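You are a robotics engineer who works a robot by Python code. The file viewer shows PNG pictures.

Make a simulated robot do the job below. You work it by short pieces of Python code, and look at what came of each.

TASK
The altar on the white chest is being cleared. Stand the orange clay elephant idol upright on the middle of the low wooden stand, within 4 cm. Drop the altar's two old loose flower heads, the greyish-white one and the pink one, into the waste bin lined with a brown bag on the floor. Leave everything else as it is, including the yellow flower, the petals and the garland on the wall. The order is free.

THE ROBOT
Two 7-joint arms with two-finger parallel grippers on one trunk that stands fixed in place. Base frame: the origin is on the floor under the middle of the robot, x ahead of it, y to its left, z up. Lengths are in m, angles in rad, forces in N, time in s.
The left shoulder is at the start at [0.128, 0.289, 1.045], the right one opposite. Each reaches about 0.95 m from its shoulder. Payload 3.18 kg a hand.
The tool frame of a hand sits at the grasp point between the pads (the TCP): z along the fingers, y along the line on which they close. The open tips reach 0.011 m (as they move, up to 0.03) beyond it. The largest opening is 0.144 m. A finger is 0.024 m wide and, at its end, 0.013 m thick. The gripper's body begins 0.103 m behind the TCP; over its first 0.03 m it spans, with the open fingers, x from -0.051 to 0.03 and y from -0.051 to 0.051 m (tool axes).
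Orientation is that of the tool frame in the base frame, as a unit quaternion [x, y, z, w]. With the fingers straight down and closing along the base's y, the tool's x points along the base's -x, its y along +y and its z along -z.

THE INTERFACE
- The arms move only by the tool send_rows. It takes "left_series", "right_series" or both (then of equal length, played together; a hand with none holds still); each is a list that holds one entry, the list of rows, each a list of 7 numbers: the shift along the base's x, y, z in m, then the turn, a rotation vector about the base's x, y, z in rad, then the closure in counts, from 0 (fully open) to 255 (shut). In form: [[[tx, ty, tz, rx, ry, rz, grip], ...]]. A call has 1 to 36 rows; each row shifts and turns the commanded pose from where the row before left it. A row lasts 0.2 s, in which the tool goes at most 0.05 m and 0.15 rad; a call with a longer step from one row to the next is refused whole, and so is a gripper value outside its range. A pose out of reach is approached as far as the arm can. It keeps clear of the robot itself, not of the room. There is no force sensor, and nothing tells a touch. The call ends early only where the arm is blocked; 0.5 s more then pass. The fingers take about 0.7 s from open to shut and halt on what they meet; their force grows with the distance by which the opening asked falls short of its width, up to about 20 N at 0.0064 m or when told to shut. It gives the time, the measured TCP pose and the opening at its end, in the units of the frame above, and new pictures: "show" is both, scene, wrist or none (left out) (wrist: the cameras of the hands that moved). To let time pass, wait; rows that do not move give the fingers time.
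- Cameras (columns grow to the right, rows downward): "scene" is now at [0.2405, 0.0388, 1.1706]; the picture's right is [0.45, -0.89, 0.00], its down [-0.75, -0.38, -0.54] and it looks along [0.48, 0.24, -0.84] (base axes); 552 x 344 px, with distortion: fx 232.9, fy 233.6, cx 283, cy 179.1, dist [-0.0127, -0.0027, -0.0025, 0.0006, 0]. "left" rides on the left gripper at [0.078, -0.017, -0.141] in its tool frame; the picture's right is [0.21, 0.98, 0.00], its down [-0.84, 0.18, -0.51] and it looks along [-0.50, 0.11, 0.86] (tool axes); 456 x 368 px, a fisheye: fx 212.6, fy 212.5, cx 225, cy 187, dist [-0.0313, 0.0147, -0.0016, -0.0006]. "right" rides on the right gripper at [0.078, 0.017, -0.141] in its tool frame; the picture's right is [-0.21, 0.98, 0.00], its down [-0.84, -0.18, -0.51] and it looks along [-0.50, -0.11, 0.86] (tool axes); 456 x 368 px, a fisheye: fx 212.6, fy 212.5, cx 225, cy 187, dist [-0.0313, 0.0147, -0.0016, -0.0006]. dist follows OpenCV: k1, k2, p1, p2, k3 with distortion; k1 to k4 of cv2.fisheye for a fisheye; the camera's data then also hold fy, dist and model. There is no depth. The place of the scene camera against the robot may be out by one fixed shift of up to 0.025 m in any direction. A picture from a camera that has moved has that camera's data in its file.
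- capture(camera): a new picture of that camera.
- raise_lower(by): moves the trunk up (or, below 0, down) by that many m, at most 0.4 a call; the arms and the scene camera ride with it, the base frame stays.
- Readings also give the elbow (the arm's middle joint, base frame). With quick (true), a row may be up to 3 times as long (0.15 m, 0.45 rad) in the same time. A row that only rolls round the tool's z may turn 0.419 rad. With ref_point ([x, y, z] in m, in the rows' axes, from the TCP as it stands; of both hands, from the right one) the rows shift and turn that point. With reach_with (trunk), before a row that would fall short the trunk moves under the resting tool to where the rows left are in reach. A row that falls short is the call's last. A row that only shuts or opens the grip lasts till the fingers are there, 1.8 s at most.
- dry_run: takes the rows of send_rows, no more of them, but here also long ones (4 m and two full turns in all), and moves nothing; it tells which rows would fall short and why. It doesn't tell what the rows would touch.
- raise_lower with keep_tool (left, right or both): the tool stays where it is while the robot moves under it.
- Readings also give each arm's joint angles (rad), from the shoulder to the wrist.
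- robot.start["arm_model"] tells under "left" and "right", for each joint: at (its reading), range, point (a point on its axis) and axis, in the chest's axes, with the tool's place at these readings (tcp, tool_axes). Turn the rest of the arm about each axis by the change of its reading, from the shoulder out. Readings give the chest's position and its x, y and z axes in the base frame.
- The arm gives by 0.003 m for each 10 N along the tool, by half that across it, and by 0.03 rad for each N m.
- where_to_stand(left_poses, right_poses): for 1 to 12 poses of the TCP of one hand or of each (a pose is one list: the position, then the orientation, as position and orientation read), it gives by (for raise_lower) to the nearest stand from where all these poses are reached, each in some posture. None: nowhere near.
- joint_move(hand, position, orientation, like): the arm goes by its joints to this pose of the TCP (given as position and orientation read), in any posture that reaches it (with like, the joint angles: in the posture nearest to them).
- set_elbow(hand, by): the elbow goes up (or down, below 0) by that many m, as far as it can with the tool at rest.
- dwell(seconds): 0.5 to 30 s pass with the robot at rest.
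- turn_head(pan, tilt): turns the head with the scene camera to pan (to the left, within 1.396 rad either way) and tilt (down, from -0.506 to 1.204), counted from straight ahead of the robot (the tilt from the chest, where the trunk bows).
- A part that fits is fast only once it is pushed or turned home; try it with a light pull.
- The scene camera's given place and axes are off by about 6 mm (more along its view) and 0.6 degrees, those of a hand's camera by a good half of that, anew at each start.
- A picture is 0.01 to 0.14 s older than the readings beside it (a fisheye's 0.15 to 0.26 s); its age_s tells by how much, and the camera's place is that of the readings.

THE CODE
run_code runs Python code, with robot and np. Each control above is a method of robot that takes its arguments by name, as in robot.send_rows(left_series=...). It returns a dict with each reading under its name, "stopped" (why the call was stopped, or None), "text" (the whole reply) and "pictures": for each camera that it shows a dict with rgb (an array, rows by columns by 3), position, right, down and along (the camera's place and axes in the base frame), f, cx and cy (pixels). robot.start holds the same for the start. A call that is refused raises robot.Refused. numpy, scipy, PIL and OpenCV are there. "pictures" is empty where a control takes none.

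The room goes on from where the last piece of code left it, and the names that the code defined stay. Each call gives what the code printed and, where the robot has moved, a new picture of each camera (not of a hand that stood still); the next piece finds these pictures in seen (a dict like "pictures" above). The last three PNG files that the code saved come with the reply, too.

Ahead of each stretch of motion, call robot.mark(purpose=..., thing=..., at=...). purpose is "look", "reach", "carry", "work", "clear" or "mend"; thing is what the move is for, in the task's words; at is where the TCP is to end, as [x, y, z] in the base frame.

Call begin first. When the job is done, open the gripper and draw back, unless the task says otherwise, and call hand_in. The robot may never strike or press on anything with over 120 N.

Request:
begin()

```text
The code runs in /workdir/runs/start0.
time_s: 0.0
left_position: [0.4065, 0.5515, 0.8437]
left_orientation: [0.0, 1.0, 0.001, 0.0]
left_grip_width: 0.1439
left_joint angles: [1.791, -0.215, 1.272, 2.157, 0.656, 2.4, 0.311]
left_elbow: [0.4847, 0.2404, 0.9931]
right_position: [0.5706, -0.0028, 0.7726]
right_orientation: [0.001, 1.0, 0.001, 0.001]
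right_grip_width: 0.1436
right_joint angles: [1.915, 0.202, -1.576, 1.623, -2.222, 1.894, -2.325]
right_elbow: [0.492, -0.3313, 1.0294]
trunk travel left (down, up): [-0.131, 0.238]
chest position: [0.1092, 0.0001, 1.0516]
chest axes: [[0.9256, -0.0002, -0.3784], [0.0002, 1.0, 0.0], [0.3784, -0.0001, 0.9256]]
head pan, tilt: [0.469, 1.005]
at 0 s; pictures: scene, right, left
```

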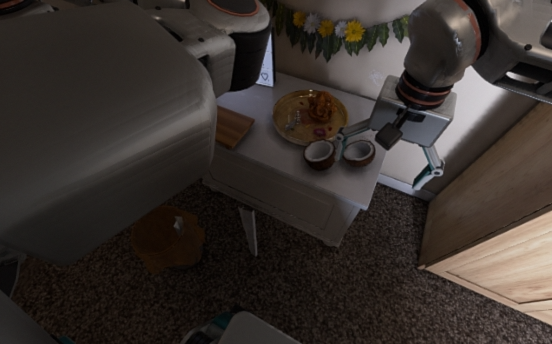

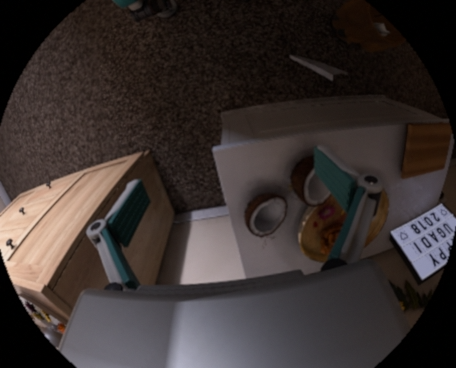

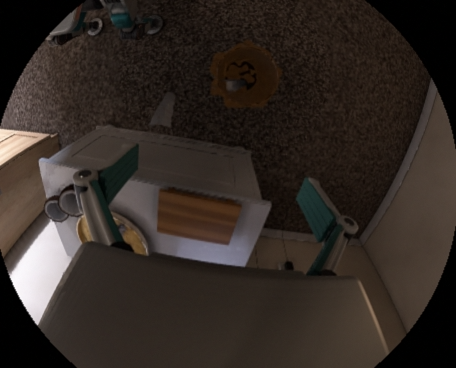

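```python
from PIL import Image
import cv2, os
print(os.getcwd())
print(robot.start.keys())
P0=robot.start['pictures']
for k,p in P0.items():
    print(k,{a:(b if a!='rgb' else b.shape) for a,b in p.items()})
print(robot.start['arm_model'])
def up(p,name,box=None,s=3,gam=0.7):
    im=p['rgb']
    if box: im=im[box[1]:box[3],box[0]:box[2]]
    im=(255*(im/255.)**gam).astype(np.uint8)
    im=cv2.resize(im,None,fx=s,fy=s,interpolation=cv2.INTER_CUBIC)
    Image.fromarray(im).save(name)
up(P0['scene'],'a.png');up(P0['right'],'b.png');up(P0['left'],'c.png')
```

```text
/workdir/runs/start0
dict_keys(['stopped', 'text', 'time_s', 'left_position', 'left_orientation', 'left_grip_width', 'left_joint angles', 'left_elbow', 'right_position', 'right_orientation', 'right_grip_width', 'right_joint angles', 'right_elbow', 'trunk travel left (down, up)', 'chest position', 'chest axes', 'head pan, tilt', 'pictures', 'arm_model'])
scene {'position': array([0.2405, 0.0388, 1.1706]), 'right': array([ 0.4525, -0.8918,  0.    ]), 'down': array([-0.753 , -0.3821, -0.5357]), 'along': array([ 0.4778,  0.2424, -0.8444]), 'f': 232.9, 'cx': 283.0, 'cy': 179.1, 'fy': 233.6, 'dist': array([-0.0127, -0.0027, -0.0025,  0.0006,  0.    ]), 'model': 'radial', 'age_s': 0.03, 'rgb': (344, 552, 3)}
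right {'position': array([0.4928, 0.0142, 0.9147]), 'right': array([0.2118, 0.9773, 0.001 ]), 'down': array([ 0.8419, -0.1829,  0.5077]), 'along': array([ 0.4964, -0.1068, -0.8616]), 'f': 212.6, 'cx': 225.0, 'cy': 187.0, 'fy': 212.5, 'dist': array([-0.0313,  0.0147, -0.0016, -0.0006]), 'model': 'fisheye', 'age_s': 0.202, 'rgb': (368, 456, 3)}
left {'position': array([0.3276, 0.5348, 0.985 ]), 'right': array([-0.209 ,  0.9779,  0.0016]), 'down': array([0.8419, 0.1791, 0.5091]), 'along': array([ 0.4976,  0.1077, -0.8607]), 'f': 212.6, 'cx': 225.0, 'cy': 187.0, 'fy': 212.5, 'dist': array([-0.0313,  0.0147, -0.0016, -0.0006]), 'model': 'fisheye', 'age_s': 0.232, 'rgb': (368, 456, 3)}
{'left': {'at': [1.78984, -0.2138, 1.27252, 2.15793, 0.65642, 2.4007, 0.31137], 'range': [[-1.15192, 2.96706], [-0.40143, 2.56563], [-2.56563, 2.56563], [0.03491, 2.51327], [-2.86234, 2.86234], [-2.86234, 2.86234], [-3.00197, 3.00197]], 'point': [[0.02, 0.2156, 0.0], [0.02, 0.2886, 0.0], [0.1242, 0.2654, 0.0232], [0.3714, 0.2406, 0.0876], [0.3538, 0.3475, 0.1159], [0.2586, 0.552, 0.1519], [0.2794, 0.5521, 0.1011]], 'axis': [[0.0, -1.0, 0.0], [-0.2173, 0.0, 0.9761], [-0.9539, 0.2122, -0.2123], [-0.2686, -0.2872, 0.9195], [0.4167, -0.8952, -0.1579], [-0.4347, -0.8248, 0.3615], [-0.379, -0.001, 0.9254]], 'slides': [False, False, False, False, False, False, False], 'tcp': [0.3537, 0.5523, -0.0803], 'tool_axes': [[-0.9254, -0.0001, -0.379], [-0.0005, 1.0, 0.0009], [0.379, 0.001, -0.9254]]}, 'right': {'at': [1.9148, 0.20159, -1.57551, 1.62281, -2.22163, 1.89368, -2.32513], 'range': [[-1.15192, 2.96706], [-0.40143, 2.56563], [-2.56563, 2.56563], [0.03491, 2.51327], [-2.86234, 2.86234], [-2.86234, 2.86234], [-3.00197, 3.00197]], 'point': [[0.02, -0.2156, 0.0], [0.02, -0.2886, 0.0], [0.1207, -0.3105, 0.0361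], [0.3617, -0.3309, 0.1222], [0.4061, -0.2292, 0.1376], [0.4385, -0.0033, 0.148], [0.4593, -0.0032, 0.0971]], 'axis': [[0.0, -1.0, 0.0], [0.3372, 0.0, -0.9414], [0.9224, -0.2003, 0.3303], [-0.3363, 0.0047, 0.9418], [0.1419, 0.9888, 0.0458], [-0.3939, 0.5948, -0.7007], [0.3784, 0.001, -0.9257]], 'slides': [False, False, False, False, False, False, False], 'tcp': [0.5335, -0.003, -0.0843], 'tool_axes': [[-0.9257, 0.002, -0.3784], [0.0015, 1.0, 0.0017], [0.3784, 0.001, -0.9257]]}}
at 0 s; pictures: a.png, b.png, c.png
```

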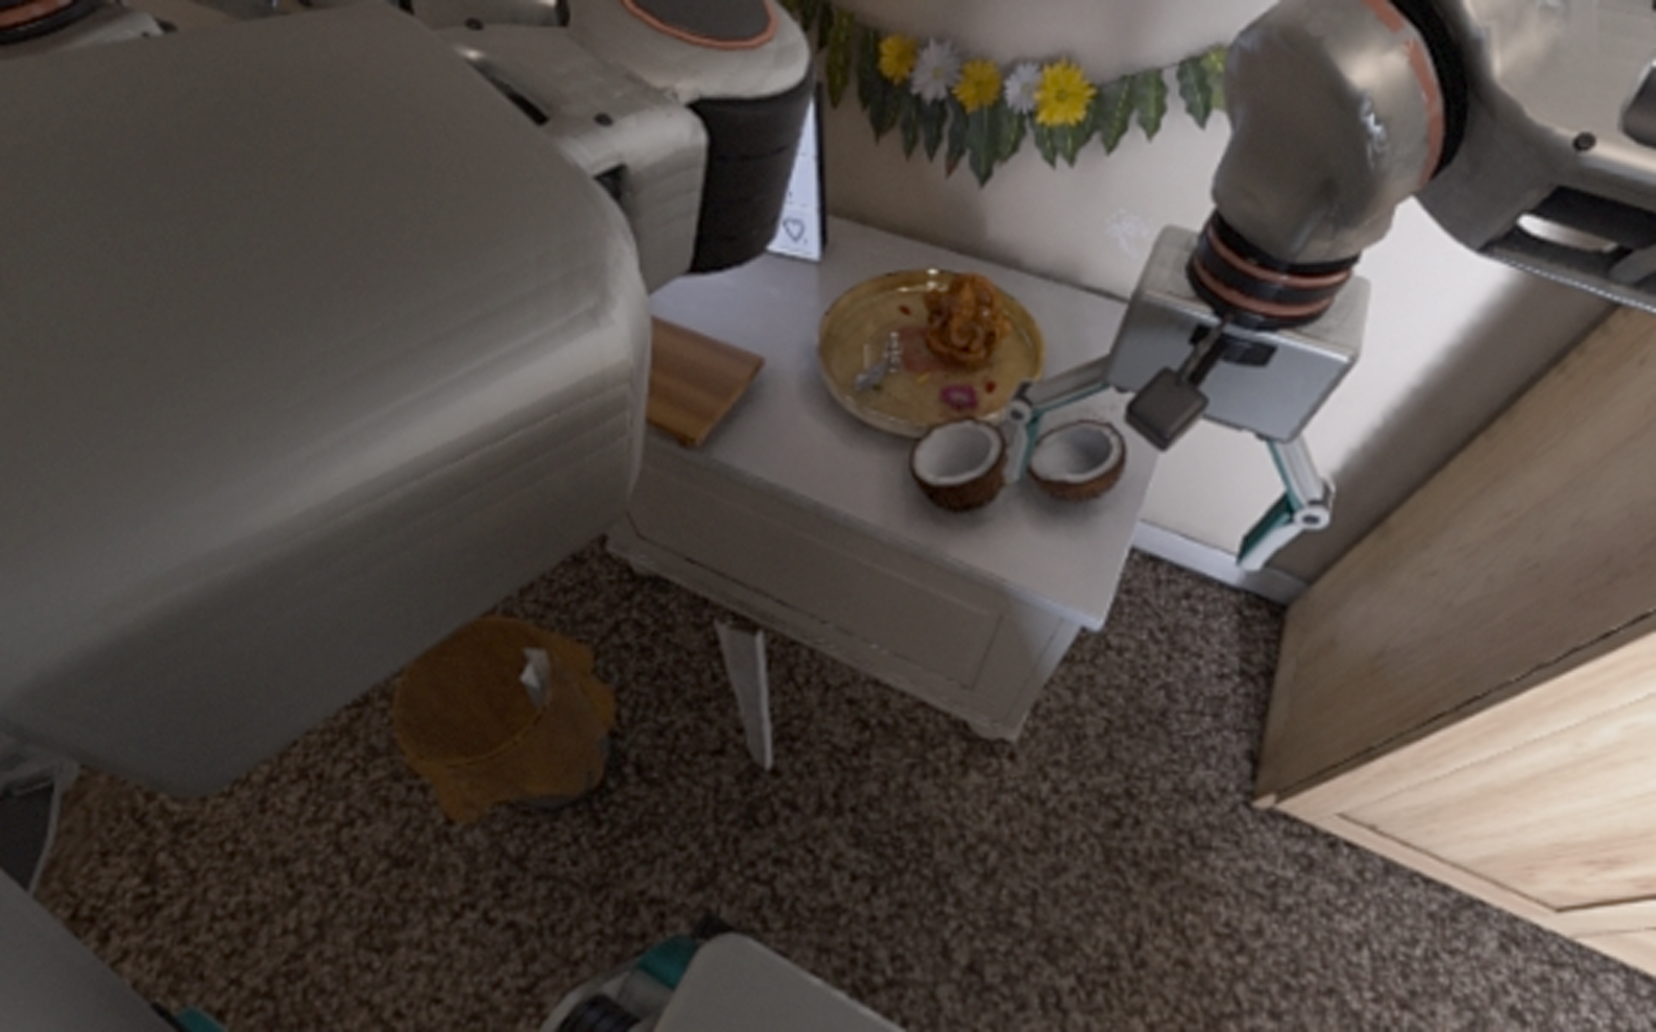

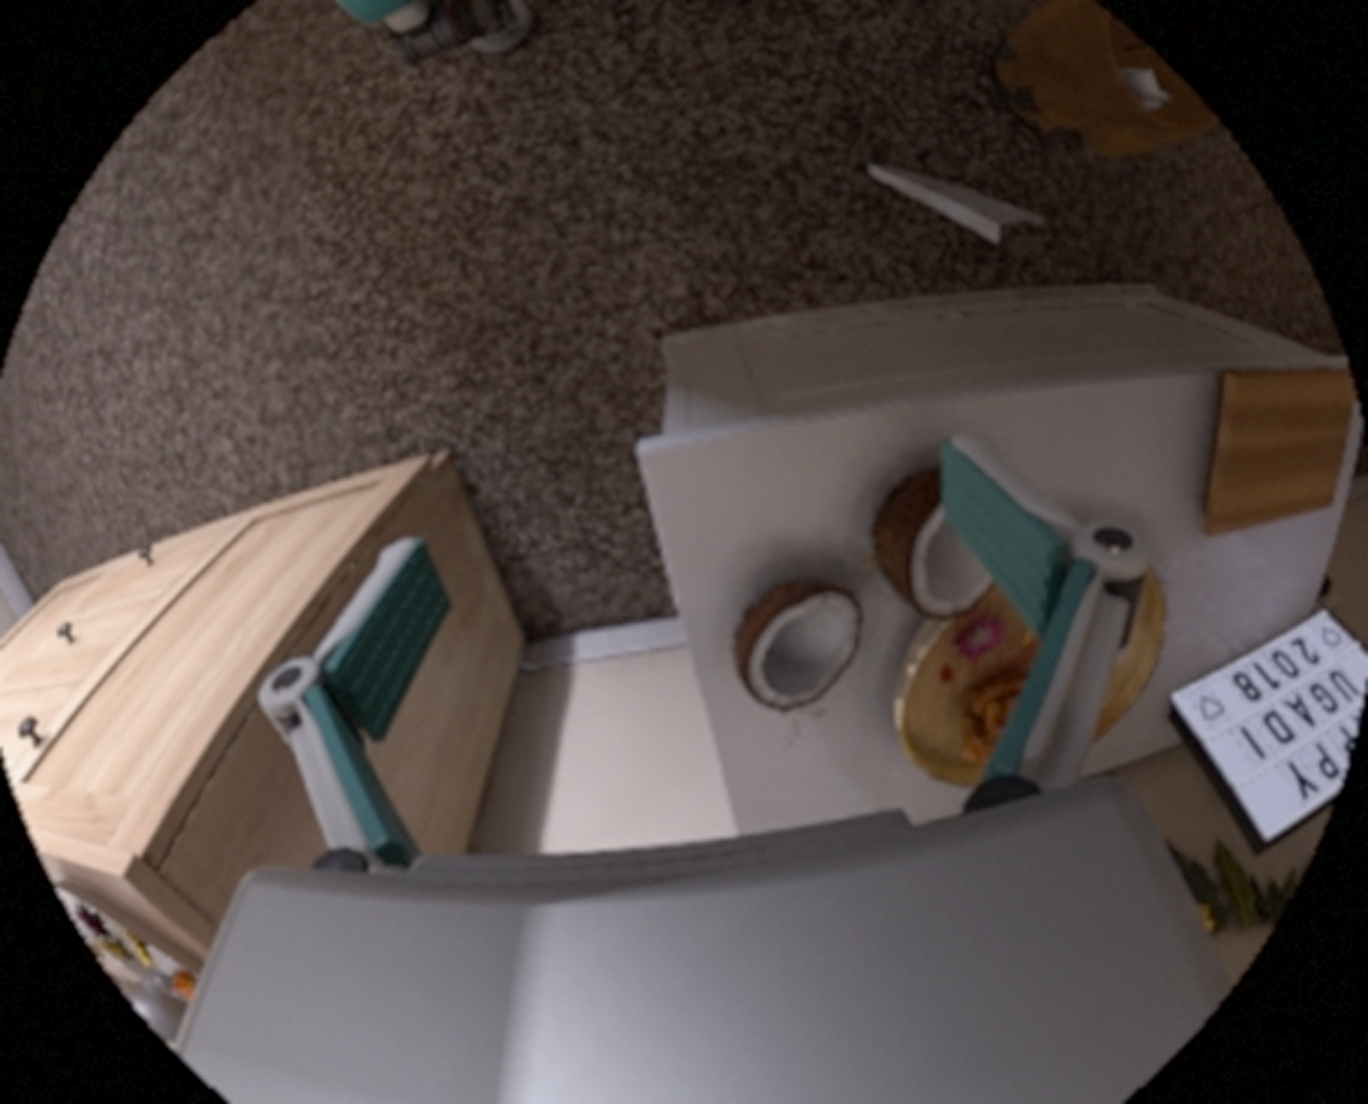

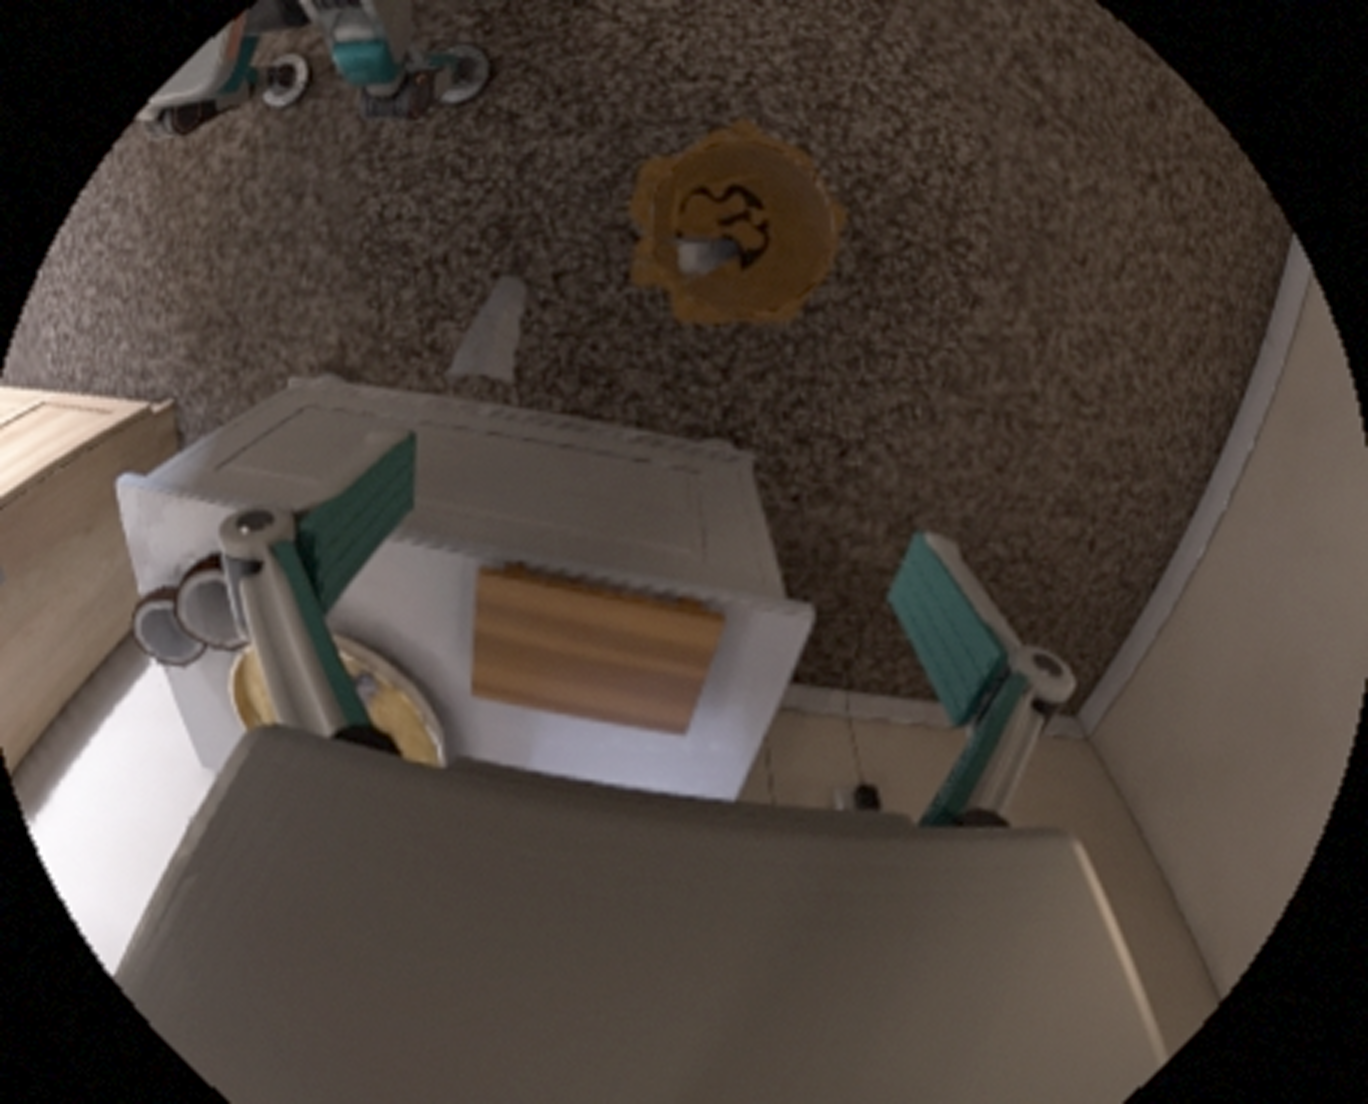

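```python
from scipy.spatial.transform import Rotation as R
def ray(p,u,v):
    K=np.array([[p['f'],0,p['cx']],[0,p['fy'],p['cy']],[0,0,1.]])
    pt=np.array([[[u,v]]],float)
    if p['model']=='fisheye':
        xd=(u-p['cx'])/p['f']; yd=(v-p['cy'])/p['fy']; td=np.hypot(xd,yd); th=td; k=p['dist']
        for i in range(20):
            f=th*(1+k[0]*th**2+k[1]*th**4+k[2]*th**6+k[3]*th**8)-td
            th-=f/(1+3*k[0]*th**2+5*k[1]*th**4+7*k[2]*th**6+9*k[3]*th**8)
        d=np.array([np.sin(th)*xd/max(td,1e-9),np.sin(th)*yd/max(td,1e-9),np.cos(th)])
    else:
        x,y=cv2.undistortPoints(pt,K,np.array(p['dist'],float))[0,0]; d=np.array([x,y,1.])
    d=d[0]*p['right']+d[1]*p['down']+d[2]*p['along']
    return np.array(p['position'],float),d/np.linalg.norm(d)
def proj(p,X):
    X=np.atleast_2d(np.array(X,float))-p['position']
    c=np.stack([X@p['right'],X@p['down'],X@p['along']],1)
    k=p['dist']
    if p['model']=='fisheye':
        r=np.hypot(c[:,0],c[:,1]); th=np.arctan2(r,c[:,2])
        td=th*(1+k[0]*th**2+k[1]*th**4+k[2]*th**6+k[3]*th**8)
        return np.stack([p['cx']+p['f']*td*c[:,0]/np.maximum(r,1e-9),p['cy']+p['fy']*td*c[:,1]/np.maximum(r,1e-9)],1)
    K=np.array([[p['f'],0,p['cx']],[0,p['fy'],p['cy']],[0,0,1.]])
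    return cv2.projectPoints(c,np.zeros(3),np.zeros(3),K,np.array(k,float))[0][:,0]
def atz(p,u,v,z):
    o,d=ray(p,u,v); return o+d*(z-o[2])/d[2]
def tri(*obs):
    A=np.zeros((3,3));b=np.zeros(3);rs=[]
    for p,u,v in obs:
        o,d=ray(p,u,v); M=np.eye(3)-np.outer(d,d); A+=M;b+=M@o; rs.append((o,M))
    X=np.linalg.solve(A,b)
    return X.round(4),[round(float(np.linalg.norm(M@(X-o))),4) for o,M in rs]
def zoom(p,name,box,s=8,gam=0.7,pts=None,step=10):
    im=p['rgb'][box[1]:box[3],box[0]:box[2]]
    im=(255*(im/255.)**gam).astype(np.uint8)
    im=cv2.resize(im,None,fx=s,fy=s,interpolation=cv2.INTER_CUBIC).copy()
    for u in range((box[0]//step+1)*step,box[2],step):
        x=int((u-box[0]+.5)*s); cv2.line(im,(x,0),(x,8),(0,255,0),1); cv2.putText(im,str(u),(x-12,20),0,0.4,(0,255,0),1)
    for v in range((box[1]//step+1)*step,box[3],step):
        y=int((v-box[1]+.5)*s); cv2.line(im,(0,y),(8,y),(0,255,0),1); cv2.putText(im,str(v),(10,y+4),0,0.4,(0,255,0),1)
    if pts is not None:
        for u,v in proj(p,pts):
            cv2.circle(im,(int((u-box[0]+.5)*s),int((v-box[1]+.5)*s)),2,(0,255,255),-1)
    Image.fromarray(im).save(name)
S,Rr,L=P0['scene'],P0['right'],P0['left']
def c3(x,y): return ((x+.5)/3-.5,(y+.5)/3-.5)
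print('chest FR corner',tri((S,*c3(1103,622)),(Rr,*c3(638,442)),(L,*c3(120,478))))
print('chest FL',tri((Rr,*c3(1345,358)),(L,*c3(812,608))))
print('stand FR',tri((S,*c3(698,442)),(Rr,*c3(1226,373)),(L,*c3(478,570))))
print('stand BR',tri((S,*c3(764,359)),(Rr,*c3(1206,533)),(L,*c3(472,692))))
print('stand BL',tri((Rr,*c3(1333,508)),(L,*c3(688,732))))
print('pink',tri((S,*c3(958,396)),(Rr,*c3(980,637))))
print('grey',tri((S,*c3(869,380)),(L,*c3(366,685))))
print('paperplane',tri((S,*c3(768,768)),(Rr,*c3(872,170)),(L,*c3(512,278))))
print('binpaper',tri((S,*c3(535,675)),(Rr,*c3(1143,87)),(L,*c3(695,255))))
zoom(S,'a.png',(260,75,385,180),10)
zoom(Rr,'b.png',(280,170,400,275),10)
zoom(S,'c.png',(120,190,270,290),8)
```

```text
chest FR corner (array([ 0.638 , -0.0483,  0.4976]), [0.0113, 0.0069, 0.0051])
chest FL (array([0.6456, 0.7409, 0.4765]), [0.0003, 0.0003])
stand FR (array([0.6284, 0.4305, 0.5449]), [0.0049, 0.0026, 0.0039])
stand BR (array([0.7724, 0.4284, 0.5487]), [0.007, 0.0017, 0.007])
stand BL (array([0.7749, 0.6427, 0.5501]), [0.0076, 0.0076])
pink (array([0.8278, 0.1916, 0.5482]), [0.0039, 0.0039])
grey (array([0.8117, 0.3038, 0.5342]), [0.0069, 0.0069])
paperplane (array([ 0.4509,  0.3023, -0.0121]), [0.0085, 0.0067, 0.0034])
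binpaper (array([0.358 , 0.5635, 0.302 ]), [0.0038, 0.006, 0.0023])
at 0 s; pictures: a.png, b.png, c.png
```

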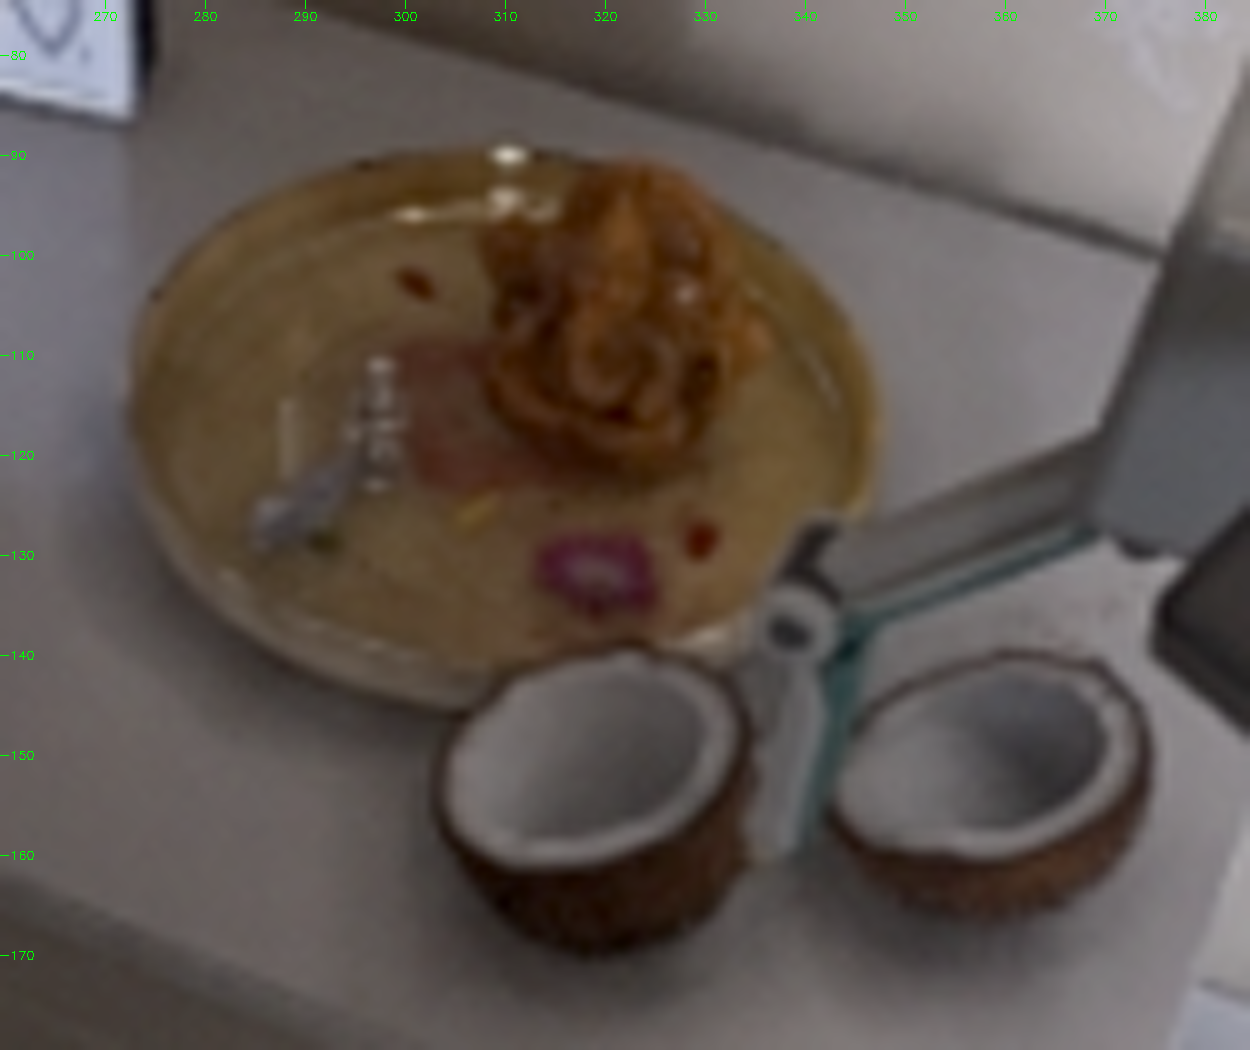

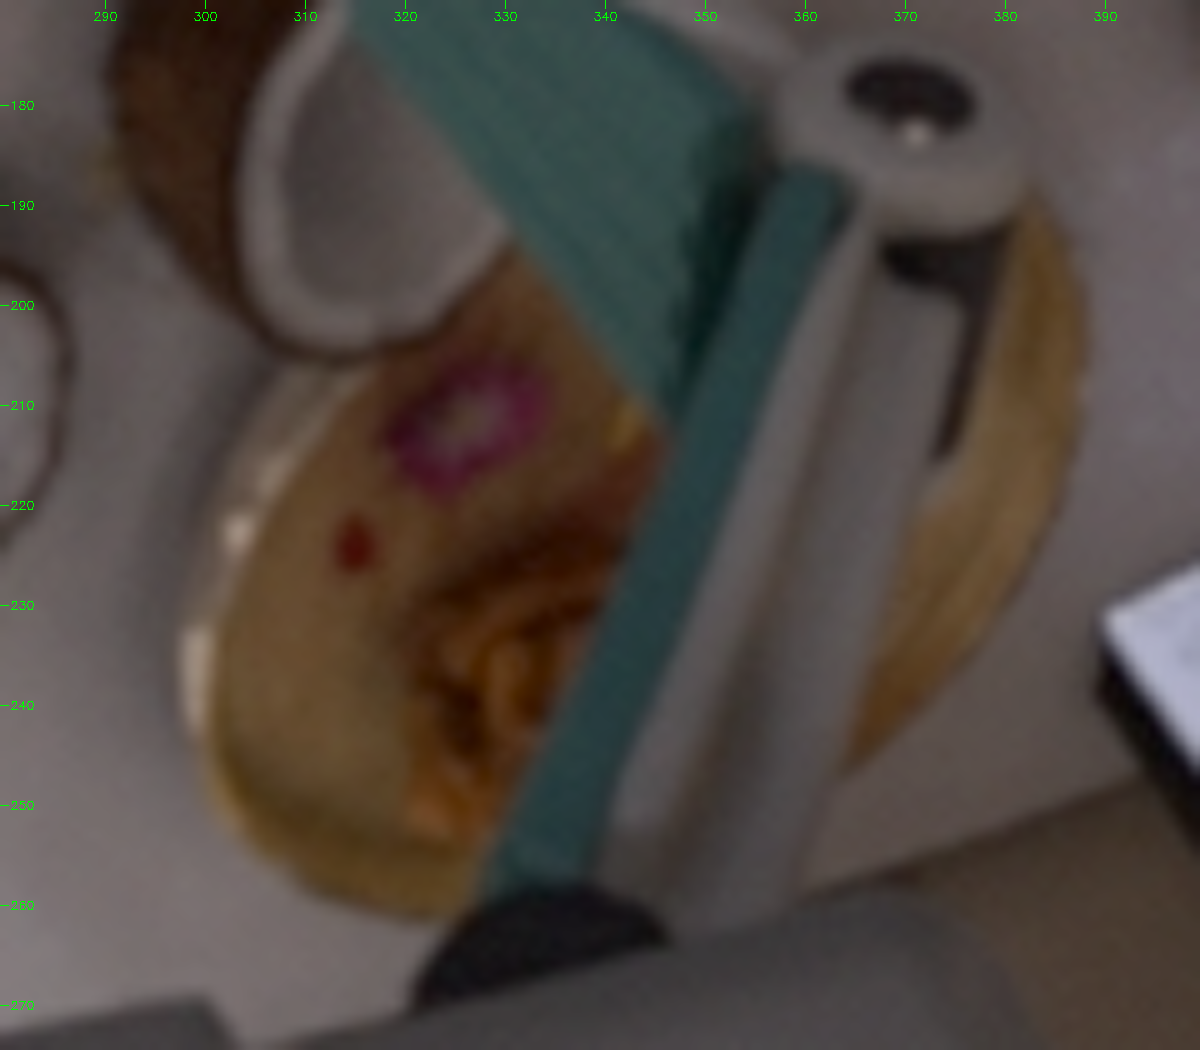

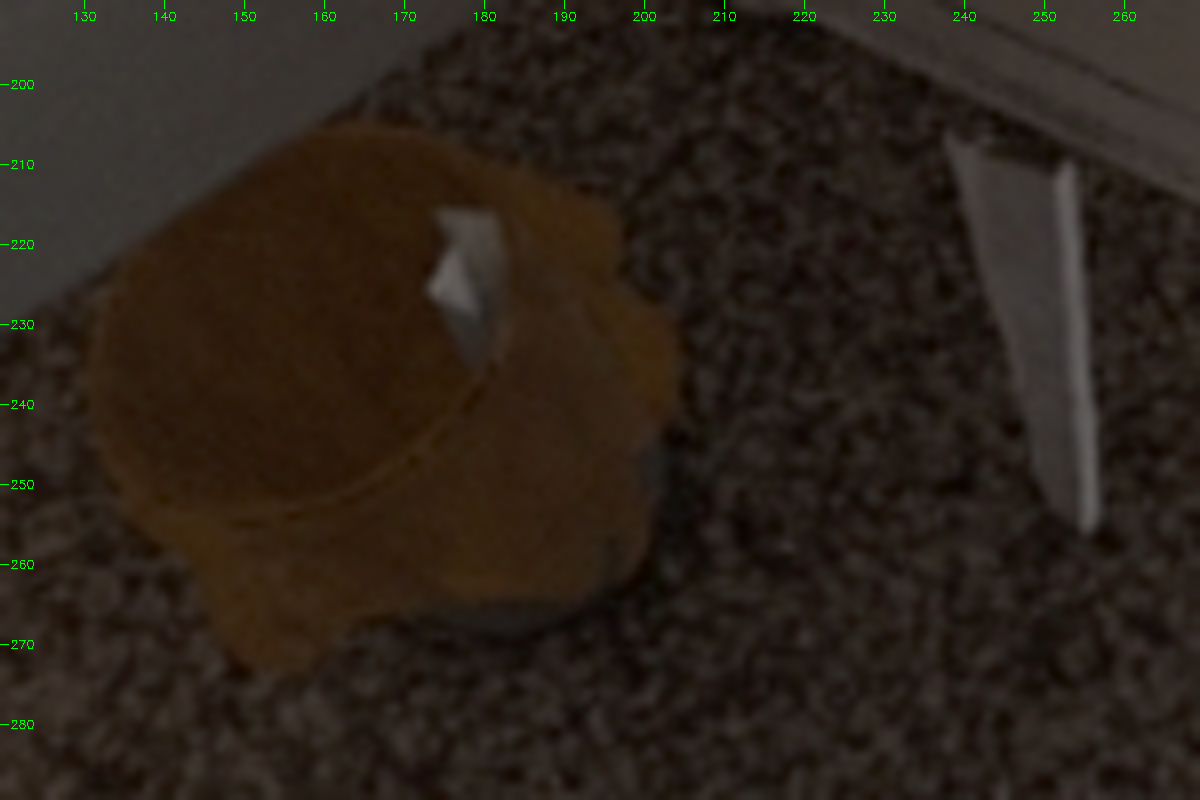

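```python
def ori(tilt=0,yaw=0,roll=0):
    # tilt forward (deg), yaw about base z, roll about tool z
    return R.from_euler('z',yaw,degrees=True)*R.from_euler('y',-tilt,degrees=True)*R.from_quat([0,1,0,0])*R.from_euler('z',roll,degrees=True)
print(ori(30).as_matrix().round(2))
print('petal R',tri((S,329.5,128.5),(Rr,315,224)))
print('yellow petal',tri((S,307,125.5),(Rr,342,212.5)))
print('orange bump',tri((S,334,108),(Rr,324,250)))
print('trunk',tri((S,321,111),(Rr,331,238)))
for nm,pos in [('idol',[.90,.22,.60]),('pink',[.83,.19,.535]),('grey',[.81,.30,.535]),('stand',[.70,.535,.61]),('bin',[.31,.62,.42])]:
    for t in (0,15,30,45):
        try:
            r=robot.where_to_stand(left_poses=[list(pos)+list(ori(t).as_quat())])
            print(nm,t,r['text'][:200])
        except Exception as e: print(nm,t,e)
```

```text
[[-0.87  0.    0.5 ]
 [ 0.    1.    0.  ]
 [-0.5   0.   -0.87]]
petal R (array([0.863 , 0.1644, 0.5442]), [0.0043, 0.0043])
yellow petal (array([0.8641, 0.2522, 0.5219]), [0.0021, 0.0021])
orange bump (array([0.9267, 0.18  , 0.5836]), [0.0052, 0.0052])
trunk (array([0.9851, 0.2415, 0.499 ]), [0.005, 0.005])
idol 0 by: None
idol 15 by: -0.1
idol 30 by: -0.1
idol 45 by: -0.1
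pink 0 by: -0.1
pink 15 by: -0.1
pink 30 by: -0.1
pink 45 by: -0.1
grey 0 by: -0.1
grey 15 by: -0.1
grey 30 by: -0.1
grey 45 by: -0.1
stand 0 by: -0.1
stand 15 by: -0.1
stand 30 by: 0.0
stand 45 by: 0.0
bin 0 by: 0.0
bin 15 by: 0.0
bin 30 by: 0.0
bin 45 by: 0.0
at 0 s; pictures: scene
```

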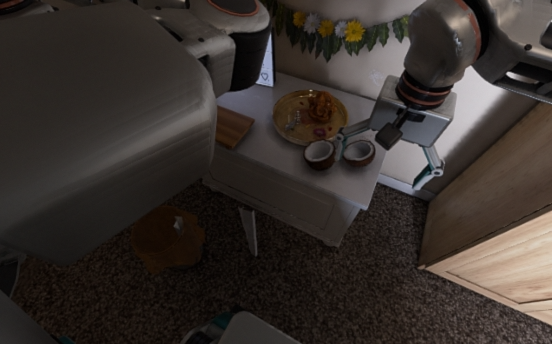

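```python
poses=[list(p)+list(ori(t).as_quat()) for p,t in [([.91,.22,.60],20),([.91,.22,.70],20),([.83,.19,.52],10),([.81,.30,.52],10),([.70,.535,.61],20),([.31,.62,.40],0)]]
print(robot.where_to_stand(left_poses=poses)['text'])
zoom(L,'a.png',(195,30,295,120),10,gam=0.55)
zoom(S,'b.png',(120,190,220,290),10,gam=0.5)
zoom(L,'c.png',(30,170,290,280),5,gam=0.7)
```

```text
by: -0.1
at 0 s; pictures: scene, a.png, b.png, c.png
```

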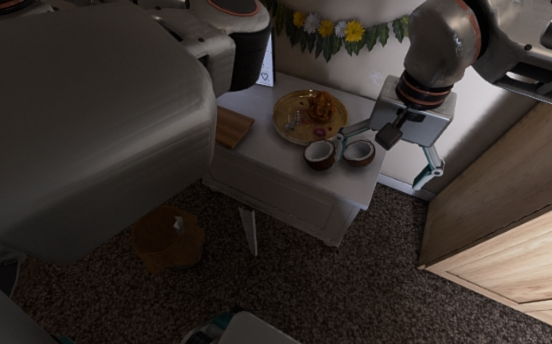

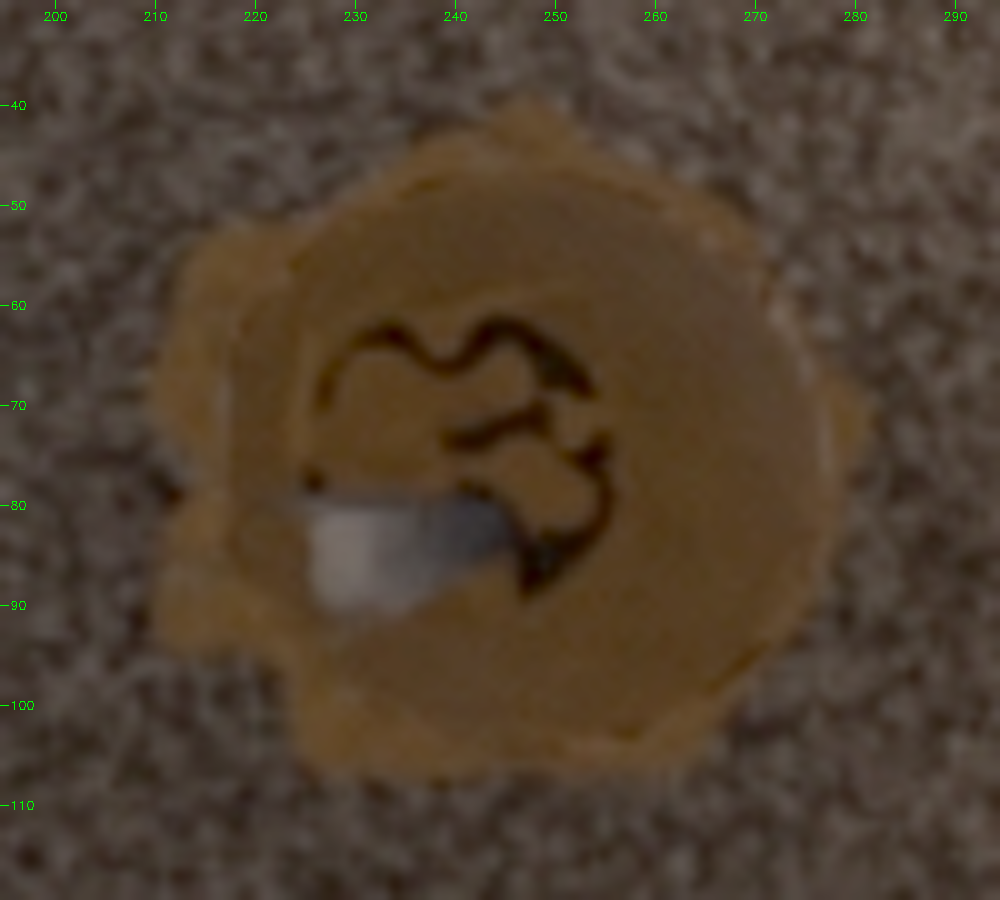

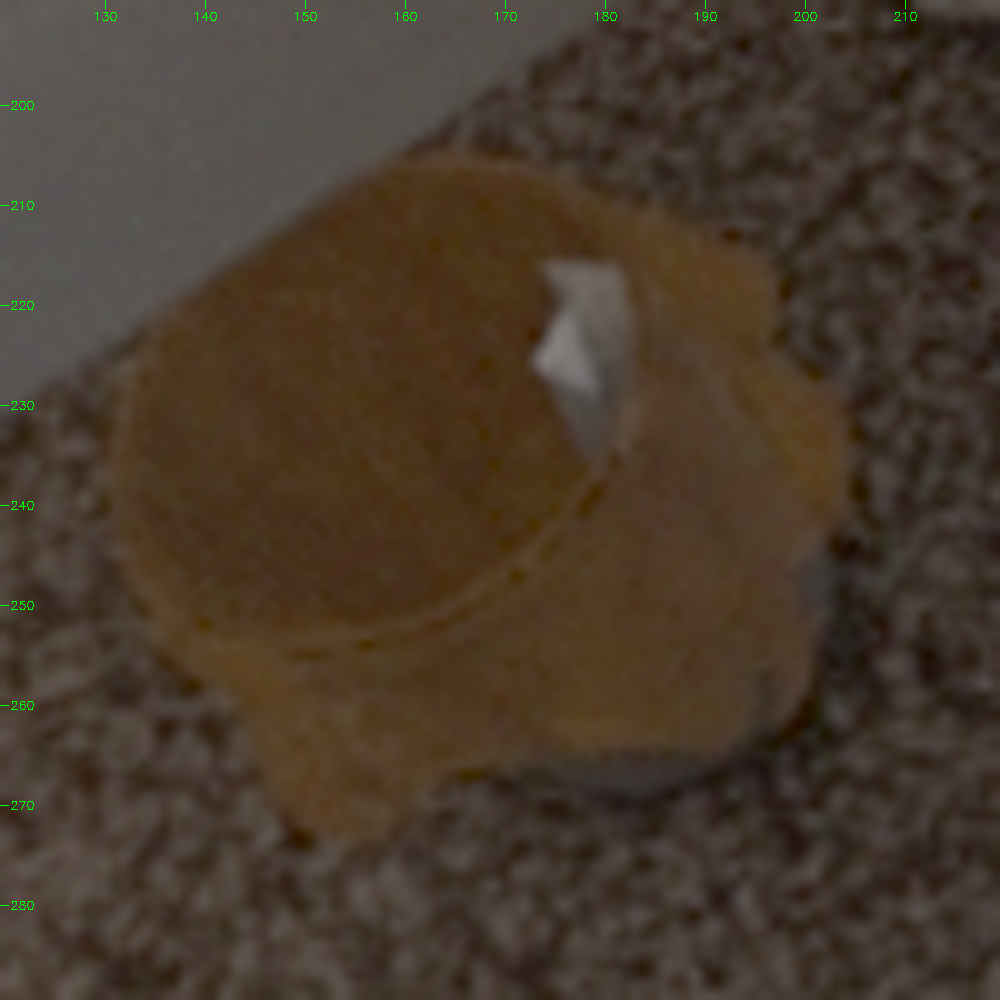

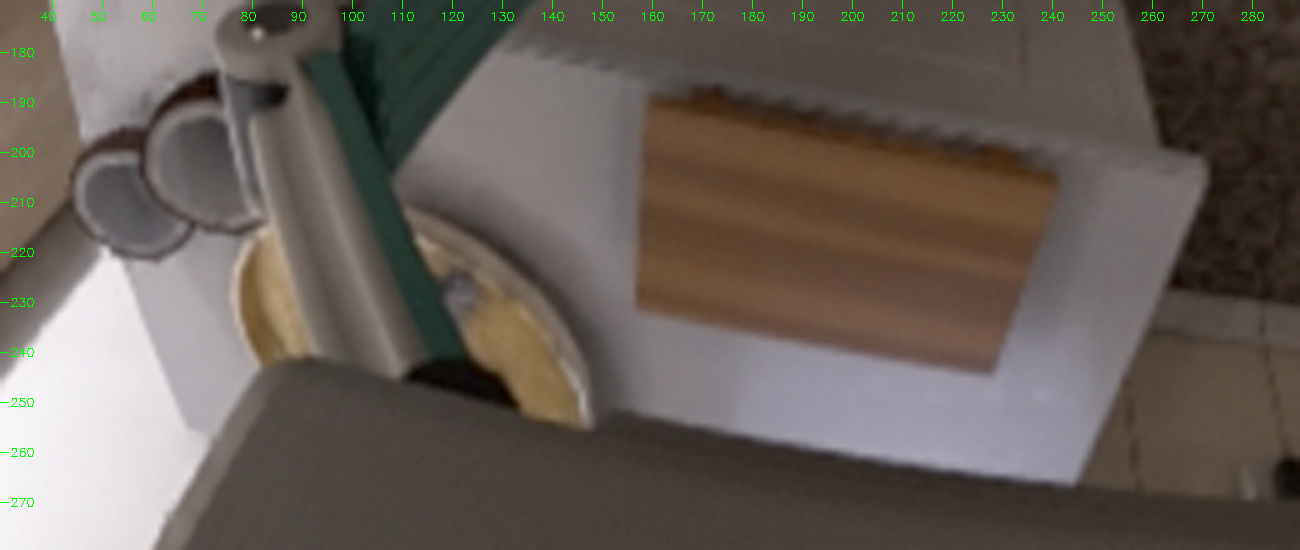

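```python
from scipy.optimize import least_squares
rimL=[(217.5,68),(224,55),(236,48),(248,46.5),(260,50),(272,60),(277,74),(275,88),(268,97),(256,103),(244,103),(230,98),(218,85)]
rimS=[(131,238),(134,248),(141,253),(150,254),(160,252),(170,246),(178,238),(183,228),(181,213),(172,207),(162,205)]
def fitcirc(obs,x0):
    def f(x):
        return [np.linalg.norm(atz(p,u,v,x[2])[:2]-x[:2])-x[3] for p,pts in obs for u,v in pts]
    r=least_squares(f,x0); return r.x.round(4),np.abs(r.fun).max().round(4)
print(fitcirc([(L,rimL),(S,rimS)],[.31,.62,.3,.1]))
for z in (.52,.53,.55):
    print(z,[atz(L,u,v,z).round(3) for u,v in [(159,189),(157,231),(228,244),(241,205)]])
robot.mark(purpose='reach',thing='greyish-white flower head',at=[0.4065,0.5515,0.8437])
r=robot.raise_lower(by=-0.1,keep_tool='both')
print(r['text'])
```

```text
(array([0.3087, 0.6025, 0.3292, 0.0938]), np.float64(0.011))
0.52 [array([0.639, 0.423, 0.52 ]), array([0.794, 0.421, 0.52 ]), array([0.797, 0.645, 0.52 ]), array([0.642, 0.647, 0.52 ])]
0.53 [array([0.632, 0.426, 0.53 ]), array([0.784, 0.423, 0.53 ]), array([0.786, 0.643, 0.53 ]), array([0.636, 0.644, 0.53 ])]
0.55 [array([0.619, 0.431, 0.55 ]), array([0.764, 0.428, 0.55 ]), array([0.766, 0.638, 0.55 ]), array([0.622, 0.64 , 0.55 ])]
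time_s: 1.0
left_position: [0.4061, 0.5531, 0.8463]
left_orientation: [-0.001, 1.0, 0.002, 0.001]
left_grip_width: 0.1439
left_joint angles: [1.813, -0.209, 1.267, 2.162, 0.644, 2.398, 0.302]
left_elbow: [0.4915, 0.242, 0.9947]
left hand out of reach, approached as far as the arm can: row 1
right_position: [0.5708, -0.0036, 0.7719]
right_orientation: [0.001, 1.0, 0.001, 0.002]
right_grip_width: 0.1436
right_joint angles: [1.932, 0.204, -1.567, 1.634, -2.225, 1.906, -2.323]
right_elbow: [0.4936, -0.3334, 1.0284]
trunk travel left (down, up): [-0.127, 0.242]
chest position: [0.1114, -0.0003, 1.0484]
chest axes: [[0.9207, 0.0, -0.3904], [0.0, 1.0, 0.0], [0.3904, 0.0, 0.9207]]
head pan, tilt: [0.469, 1.005]
at 1 s; pictures: scene
```

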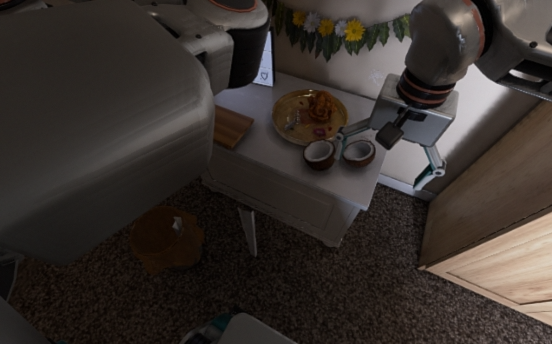

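```python
AM=robot.start['arm_model']
cur=r
def fk(q,st,hand='left'):
    m=AM[hand]; Rm=np.eye(3); t=np.zeros(3); pts=[]
    for i in range(7):
        p=np.array(m['point'][i]); a=np.array(m['axis'][i]); a=a/np.linalg.norm(a)
        pts.append(Rm@p+t)
        Ri=R.from_rotvec(a*(q[i]-m['at'][i])).as_matrix()
        t=Rm@(p-Ri@p)+t; Rm=Rm@Ri
    C=np.array(st['chest axes']).T; cp=np.array(st['chest position'])
    return C@(Rm@np.array(m['tcp'])+t)+cp, C@Rm@np.array(m['tool_axes']).T, np.array([C@p+cp for p in pts])
print(fk(r['left_joint angles'],r))
def rows_path(p0,R0,way,g0,vmax=0.04,wmax=0.12):
    # way: list of (pos,Rot,grip); straight segments
    rows=[];p=np.array(p0,float);Q=R0;g=g0
    for pos,Rt,gr in way:
        pos=np.array(pos,float); d=pos-p; rv=(Rt*Q.inv()).as_rotvec()
        n=max(1,int(np.ceil(max(np.linalg.norm(d)/vmax,np.linalg.norm(rv)/wmax))))
        for i in range(n): rows.append([*map(float,d/n),*map(float,rv/n),float(round(g+(gr-g)*(i+1)/n))])
        p=pos;Q=Rt;g=gr
    return rows
p0=np.array(r['left_position']);R0=R.from_quat(r['left_orientation'])
for tgt,t in [([.70,.30,.74],20),([.74,.28,.70],20)]:
    d=robot.dry_run(left_series=[rows_path(p0,R0,[(tgt,ori(t),0)],0)])
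    print(d['text']); print(d.keys())
```

```text
(array([0.40518056, 0.55316191, 0.84475638]), array([[-1.00005299e+00, -9.20723362e-04, -1.81553264e-04],
       [-8.99817974e-04,  9.99991671e-01,  4.08490147e-03],
       [ 1.77978751e-04,  4.10762092e-03, -1.00004554e+00]]), array([[0.129814  , 0.2153    , 1.040592  ],
       [0.129814  , 0.2883    , 1.040592  ],
       [0.23533621, 0.26561267, 1.02369177],
       [0.48899934, 0.24198843, 0.9924872 ],
       [0.48217576, 0.34862516, 1.02595994],
       [0.40522484, 0.55208789, 1.09568689],
       [0.40520953, 0.55235718, 1.04079135]]))
left hand would fall short: row 2, 3, 4, 5, 6, 7, 8, 9, 10, 11 (row 2: the arm would meet the robot's body; short by 0.023 m and 0.017 rad; another posture of the arm reaches the last pose; with reach_with the robot looks for a place from which the rows are in reach)
dict_keys(['stopped', 'text', 'left hand would fall short', 'pictures'])
left hand would fall short: row 2, 3, 4, 5, 6, 7, 8, 9, 10, 11, 12 (row 2: the arm would meet the robot's body; short by 0.019 m and 0.017 rad; another posture of the arm reaches the last pose; with reach_with the robot looks for a place from which the rows are in reach)
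dict_keys(['stopped', 'text', 'left hand would fall short', 'pictures'])
at 1 s; pictures: scene
```

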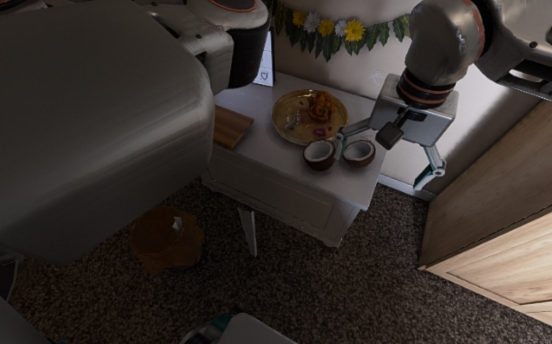

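```python
rng=np.array(AM['left']['range'])
def ik(pos,Rt,st,q0,w=0.02,hand='left'):
    def f(q):
        p,M,_=fk(q,st,hand)
        return np.r_[(p-pos)*10,R.from_matrix(M@Rt.as_matrix().T).as_rotvec()*2,w*(q-q0)]
    s=least_squares(f,np.clip(q0,rng[:,0]+.03,rng[:,1]-.03),bounds=(rng[:,0]+.02,rng[:,1]-.02))
    return s.x,np.linalg.norm(s.fun[:6])
# guess for lowered chest
print('travel',cur['trunk travel left (down, up)'])
g=np.random.default_rng(0)
sols=[]
for i in range(60):
    q0=g.uniform(rng[:,0],rng[:,1])
    q,e=ik(np.array([.68,.30,.74]),ori(20),cur,q0,w=0.002)
    if e<0.01: sols.append((q,fk(q,cur)[2][3]))
sols.sort(key=lambda s:s[0][2])
for q,el in sols: print(q.round(2),el.round(2),np.abs(q-np.array(cur['left_joint angles'])).max().round(2))
```

```text
travel [-0.127, 0.242]
[ 2.53  0.63 -2.55  1.86 -1.87  0.83 -2.18] [0.4  0.49 1.18] 3.81
[ 2.53  0.63 -2.55  1.86 -1.87  0.83 -2.18] [0.4  0.49 1.18] 3.81
[ 2.53  0.63 -2.55  1.86 -1.87  0.83 -2.18] [0.4  0.49 1.18] 3.81
[ 2.52  0.64 -2.53  1.86  1.7  -0.84  1.4 ] [0.4  0.49 1.18] 3.8
[ 2.34  0.78 -2.26  1.86 -2.07  1.09 -2.3 ] [0.39 0.53 1.12] 3.52
[ 2.12  0.87 -1.95  1.86  1.64 -1.31  1.45] [0.38 0.55 1.07] 3.71
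[ 1.88  0.91 -1.63  1.86  1.62 -1.51  1.46] [0.38 0.56 1.02] 3.9
[ 1.81  0.91 -1.53  1.86  1.61 -1.56  1.46] [0.38 0.56 1.  ] 3.96
[ 1.71  0.9  -1.41  1.86 -2.52  1.64 -2.66] [0.37 0.55 0.98] 3.16
[ 1.63  0.89 -1.31  1.86 -2.57  1.7  -2.71] [0.37 0.55 0.96] 3.22
[ 1.58  0.88 -1.24  1.86  1.6  -1.75  1.47] [0.37 0.55 0.95] 4.14
[ 1.58  0.88 -1.23  1.86  1.6  -1.75  1.47] [0.37 0.55 0.95] 4.15
[ 1.56  0.88 -1.22  1.86  1.6  -1.76  1.47] [0.37 0.55 0.95] 4.16
[ 1.47  0.85 -1.09  1.86  1.59 -1.84  1.47] [0.37 0.54 0.93] 4.24
[ 1.14  0.63 -0.59  1.86  1.56 -2.26  1.47] [0.35 0.49 0.83] 4.66
[ 1.06  0.51 -0.44  1.86  2.84  2.41  2.77] [0.35 0.46 0.8 ] 2.47
[ 1.05  0.5  -0.43  1.86  1.54 -2.43  1.47] [0.35 0.45 0.8 ] 4.82
[ 1.02  0.44 -0.36  1.86  1.53 -2.51  1.46] [0.35 0.43 0.79] 4.91
[ 1.    0.36 -0.28  1.86  2.52  2.6   2.47] [0.35 0.41 0.77] 2.16
[ 0.95  0.1  -0.05  1.86  1.4  -2.84  1.36] [0.35 0.32 0.75] 5.24
[ 0.96 -0.12  0.13  1.86  1.1  -2.82  1.08] [0.35 0.25 0.75] 5.22
[ 0.98 -0.22  0.22  1.86  1.67  2.74  1.66] [0.35 0.21 0.76] 1.35
[ 0.98 -0.24  0.23  1.86  1.66  2.72  1.65] [0.35 0.21 0.76] 1.35
[ 1.03 -0.38  0.37  1.86  0.54 -2.56  0.55] [0.35 0.16 0.78] 4.96
[ 1.03 -0.38  0.37  1.86  1.62  2.56  1.63] [0.35 0.16 0.78] 1.32
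[-0.59  2.55  0.55  1.86  1.71 -0.77  1.39] [0.4  0.48 1.19] 3.17
[-0.59  2.55  0.55  1.86 -1.83  0.77 -2.16] [0.4  0.48 1.19] 2.75
[-0.59  2.55  0.55  1.86 -1.83  0.77 -2.16] [0.4  0.48 1.19] 2.75
[-0.59  2.54  0.56  1.86  1.71 -0.79  1.39] [0.4  0.48 1.19] 3.19
[-0.65  2.47  0.66  1.86 -1.92  0.89 -2.2 ] [0.4  0.5  1.17] 2.68
[-1.13  2.25  1.34  1.86  1.63 -1.4   1.46] [0.38 0.55 1.04] 3.8
[-1.13  2.25  1.34  1.86  1.63 -1.4   1.46] [0.38 0.55 1.04] 3.8
at 1 s; pictures: none, as the robot has not moved
```

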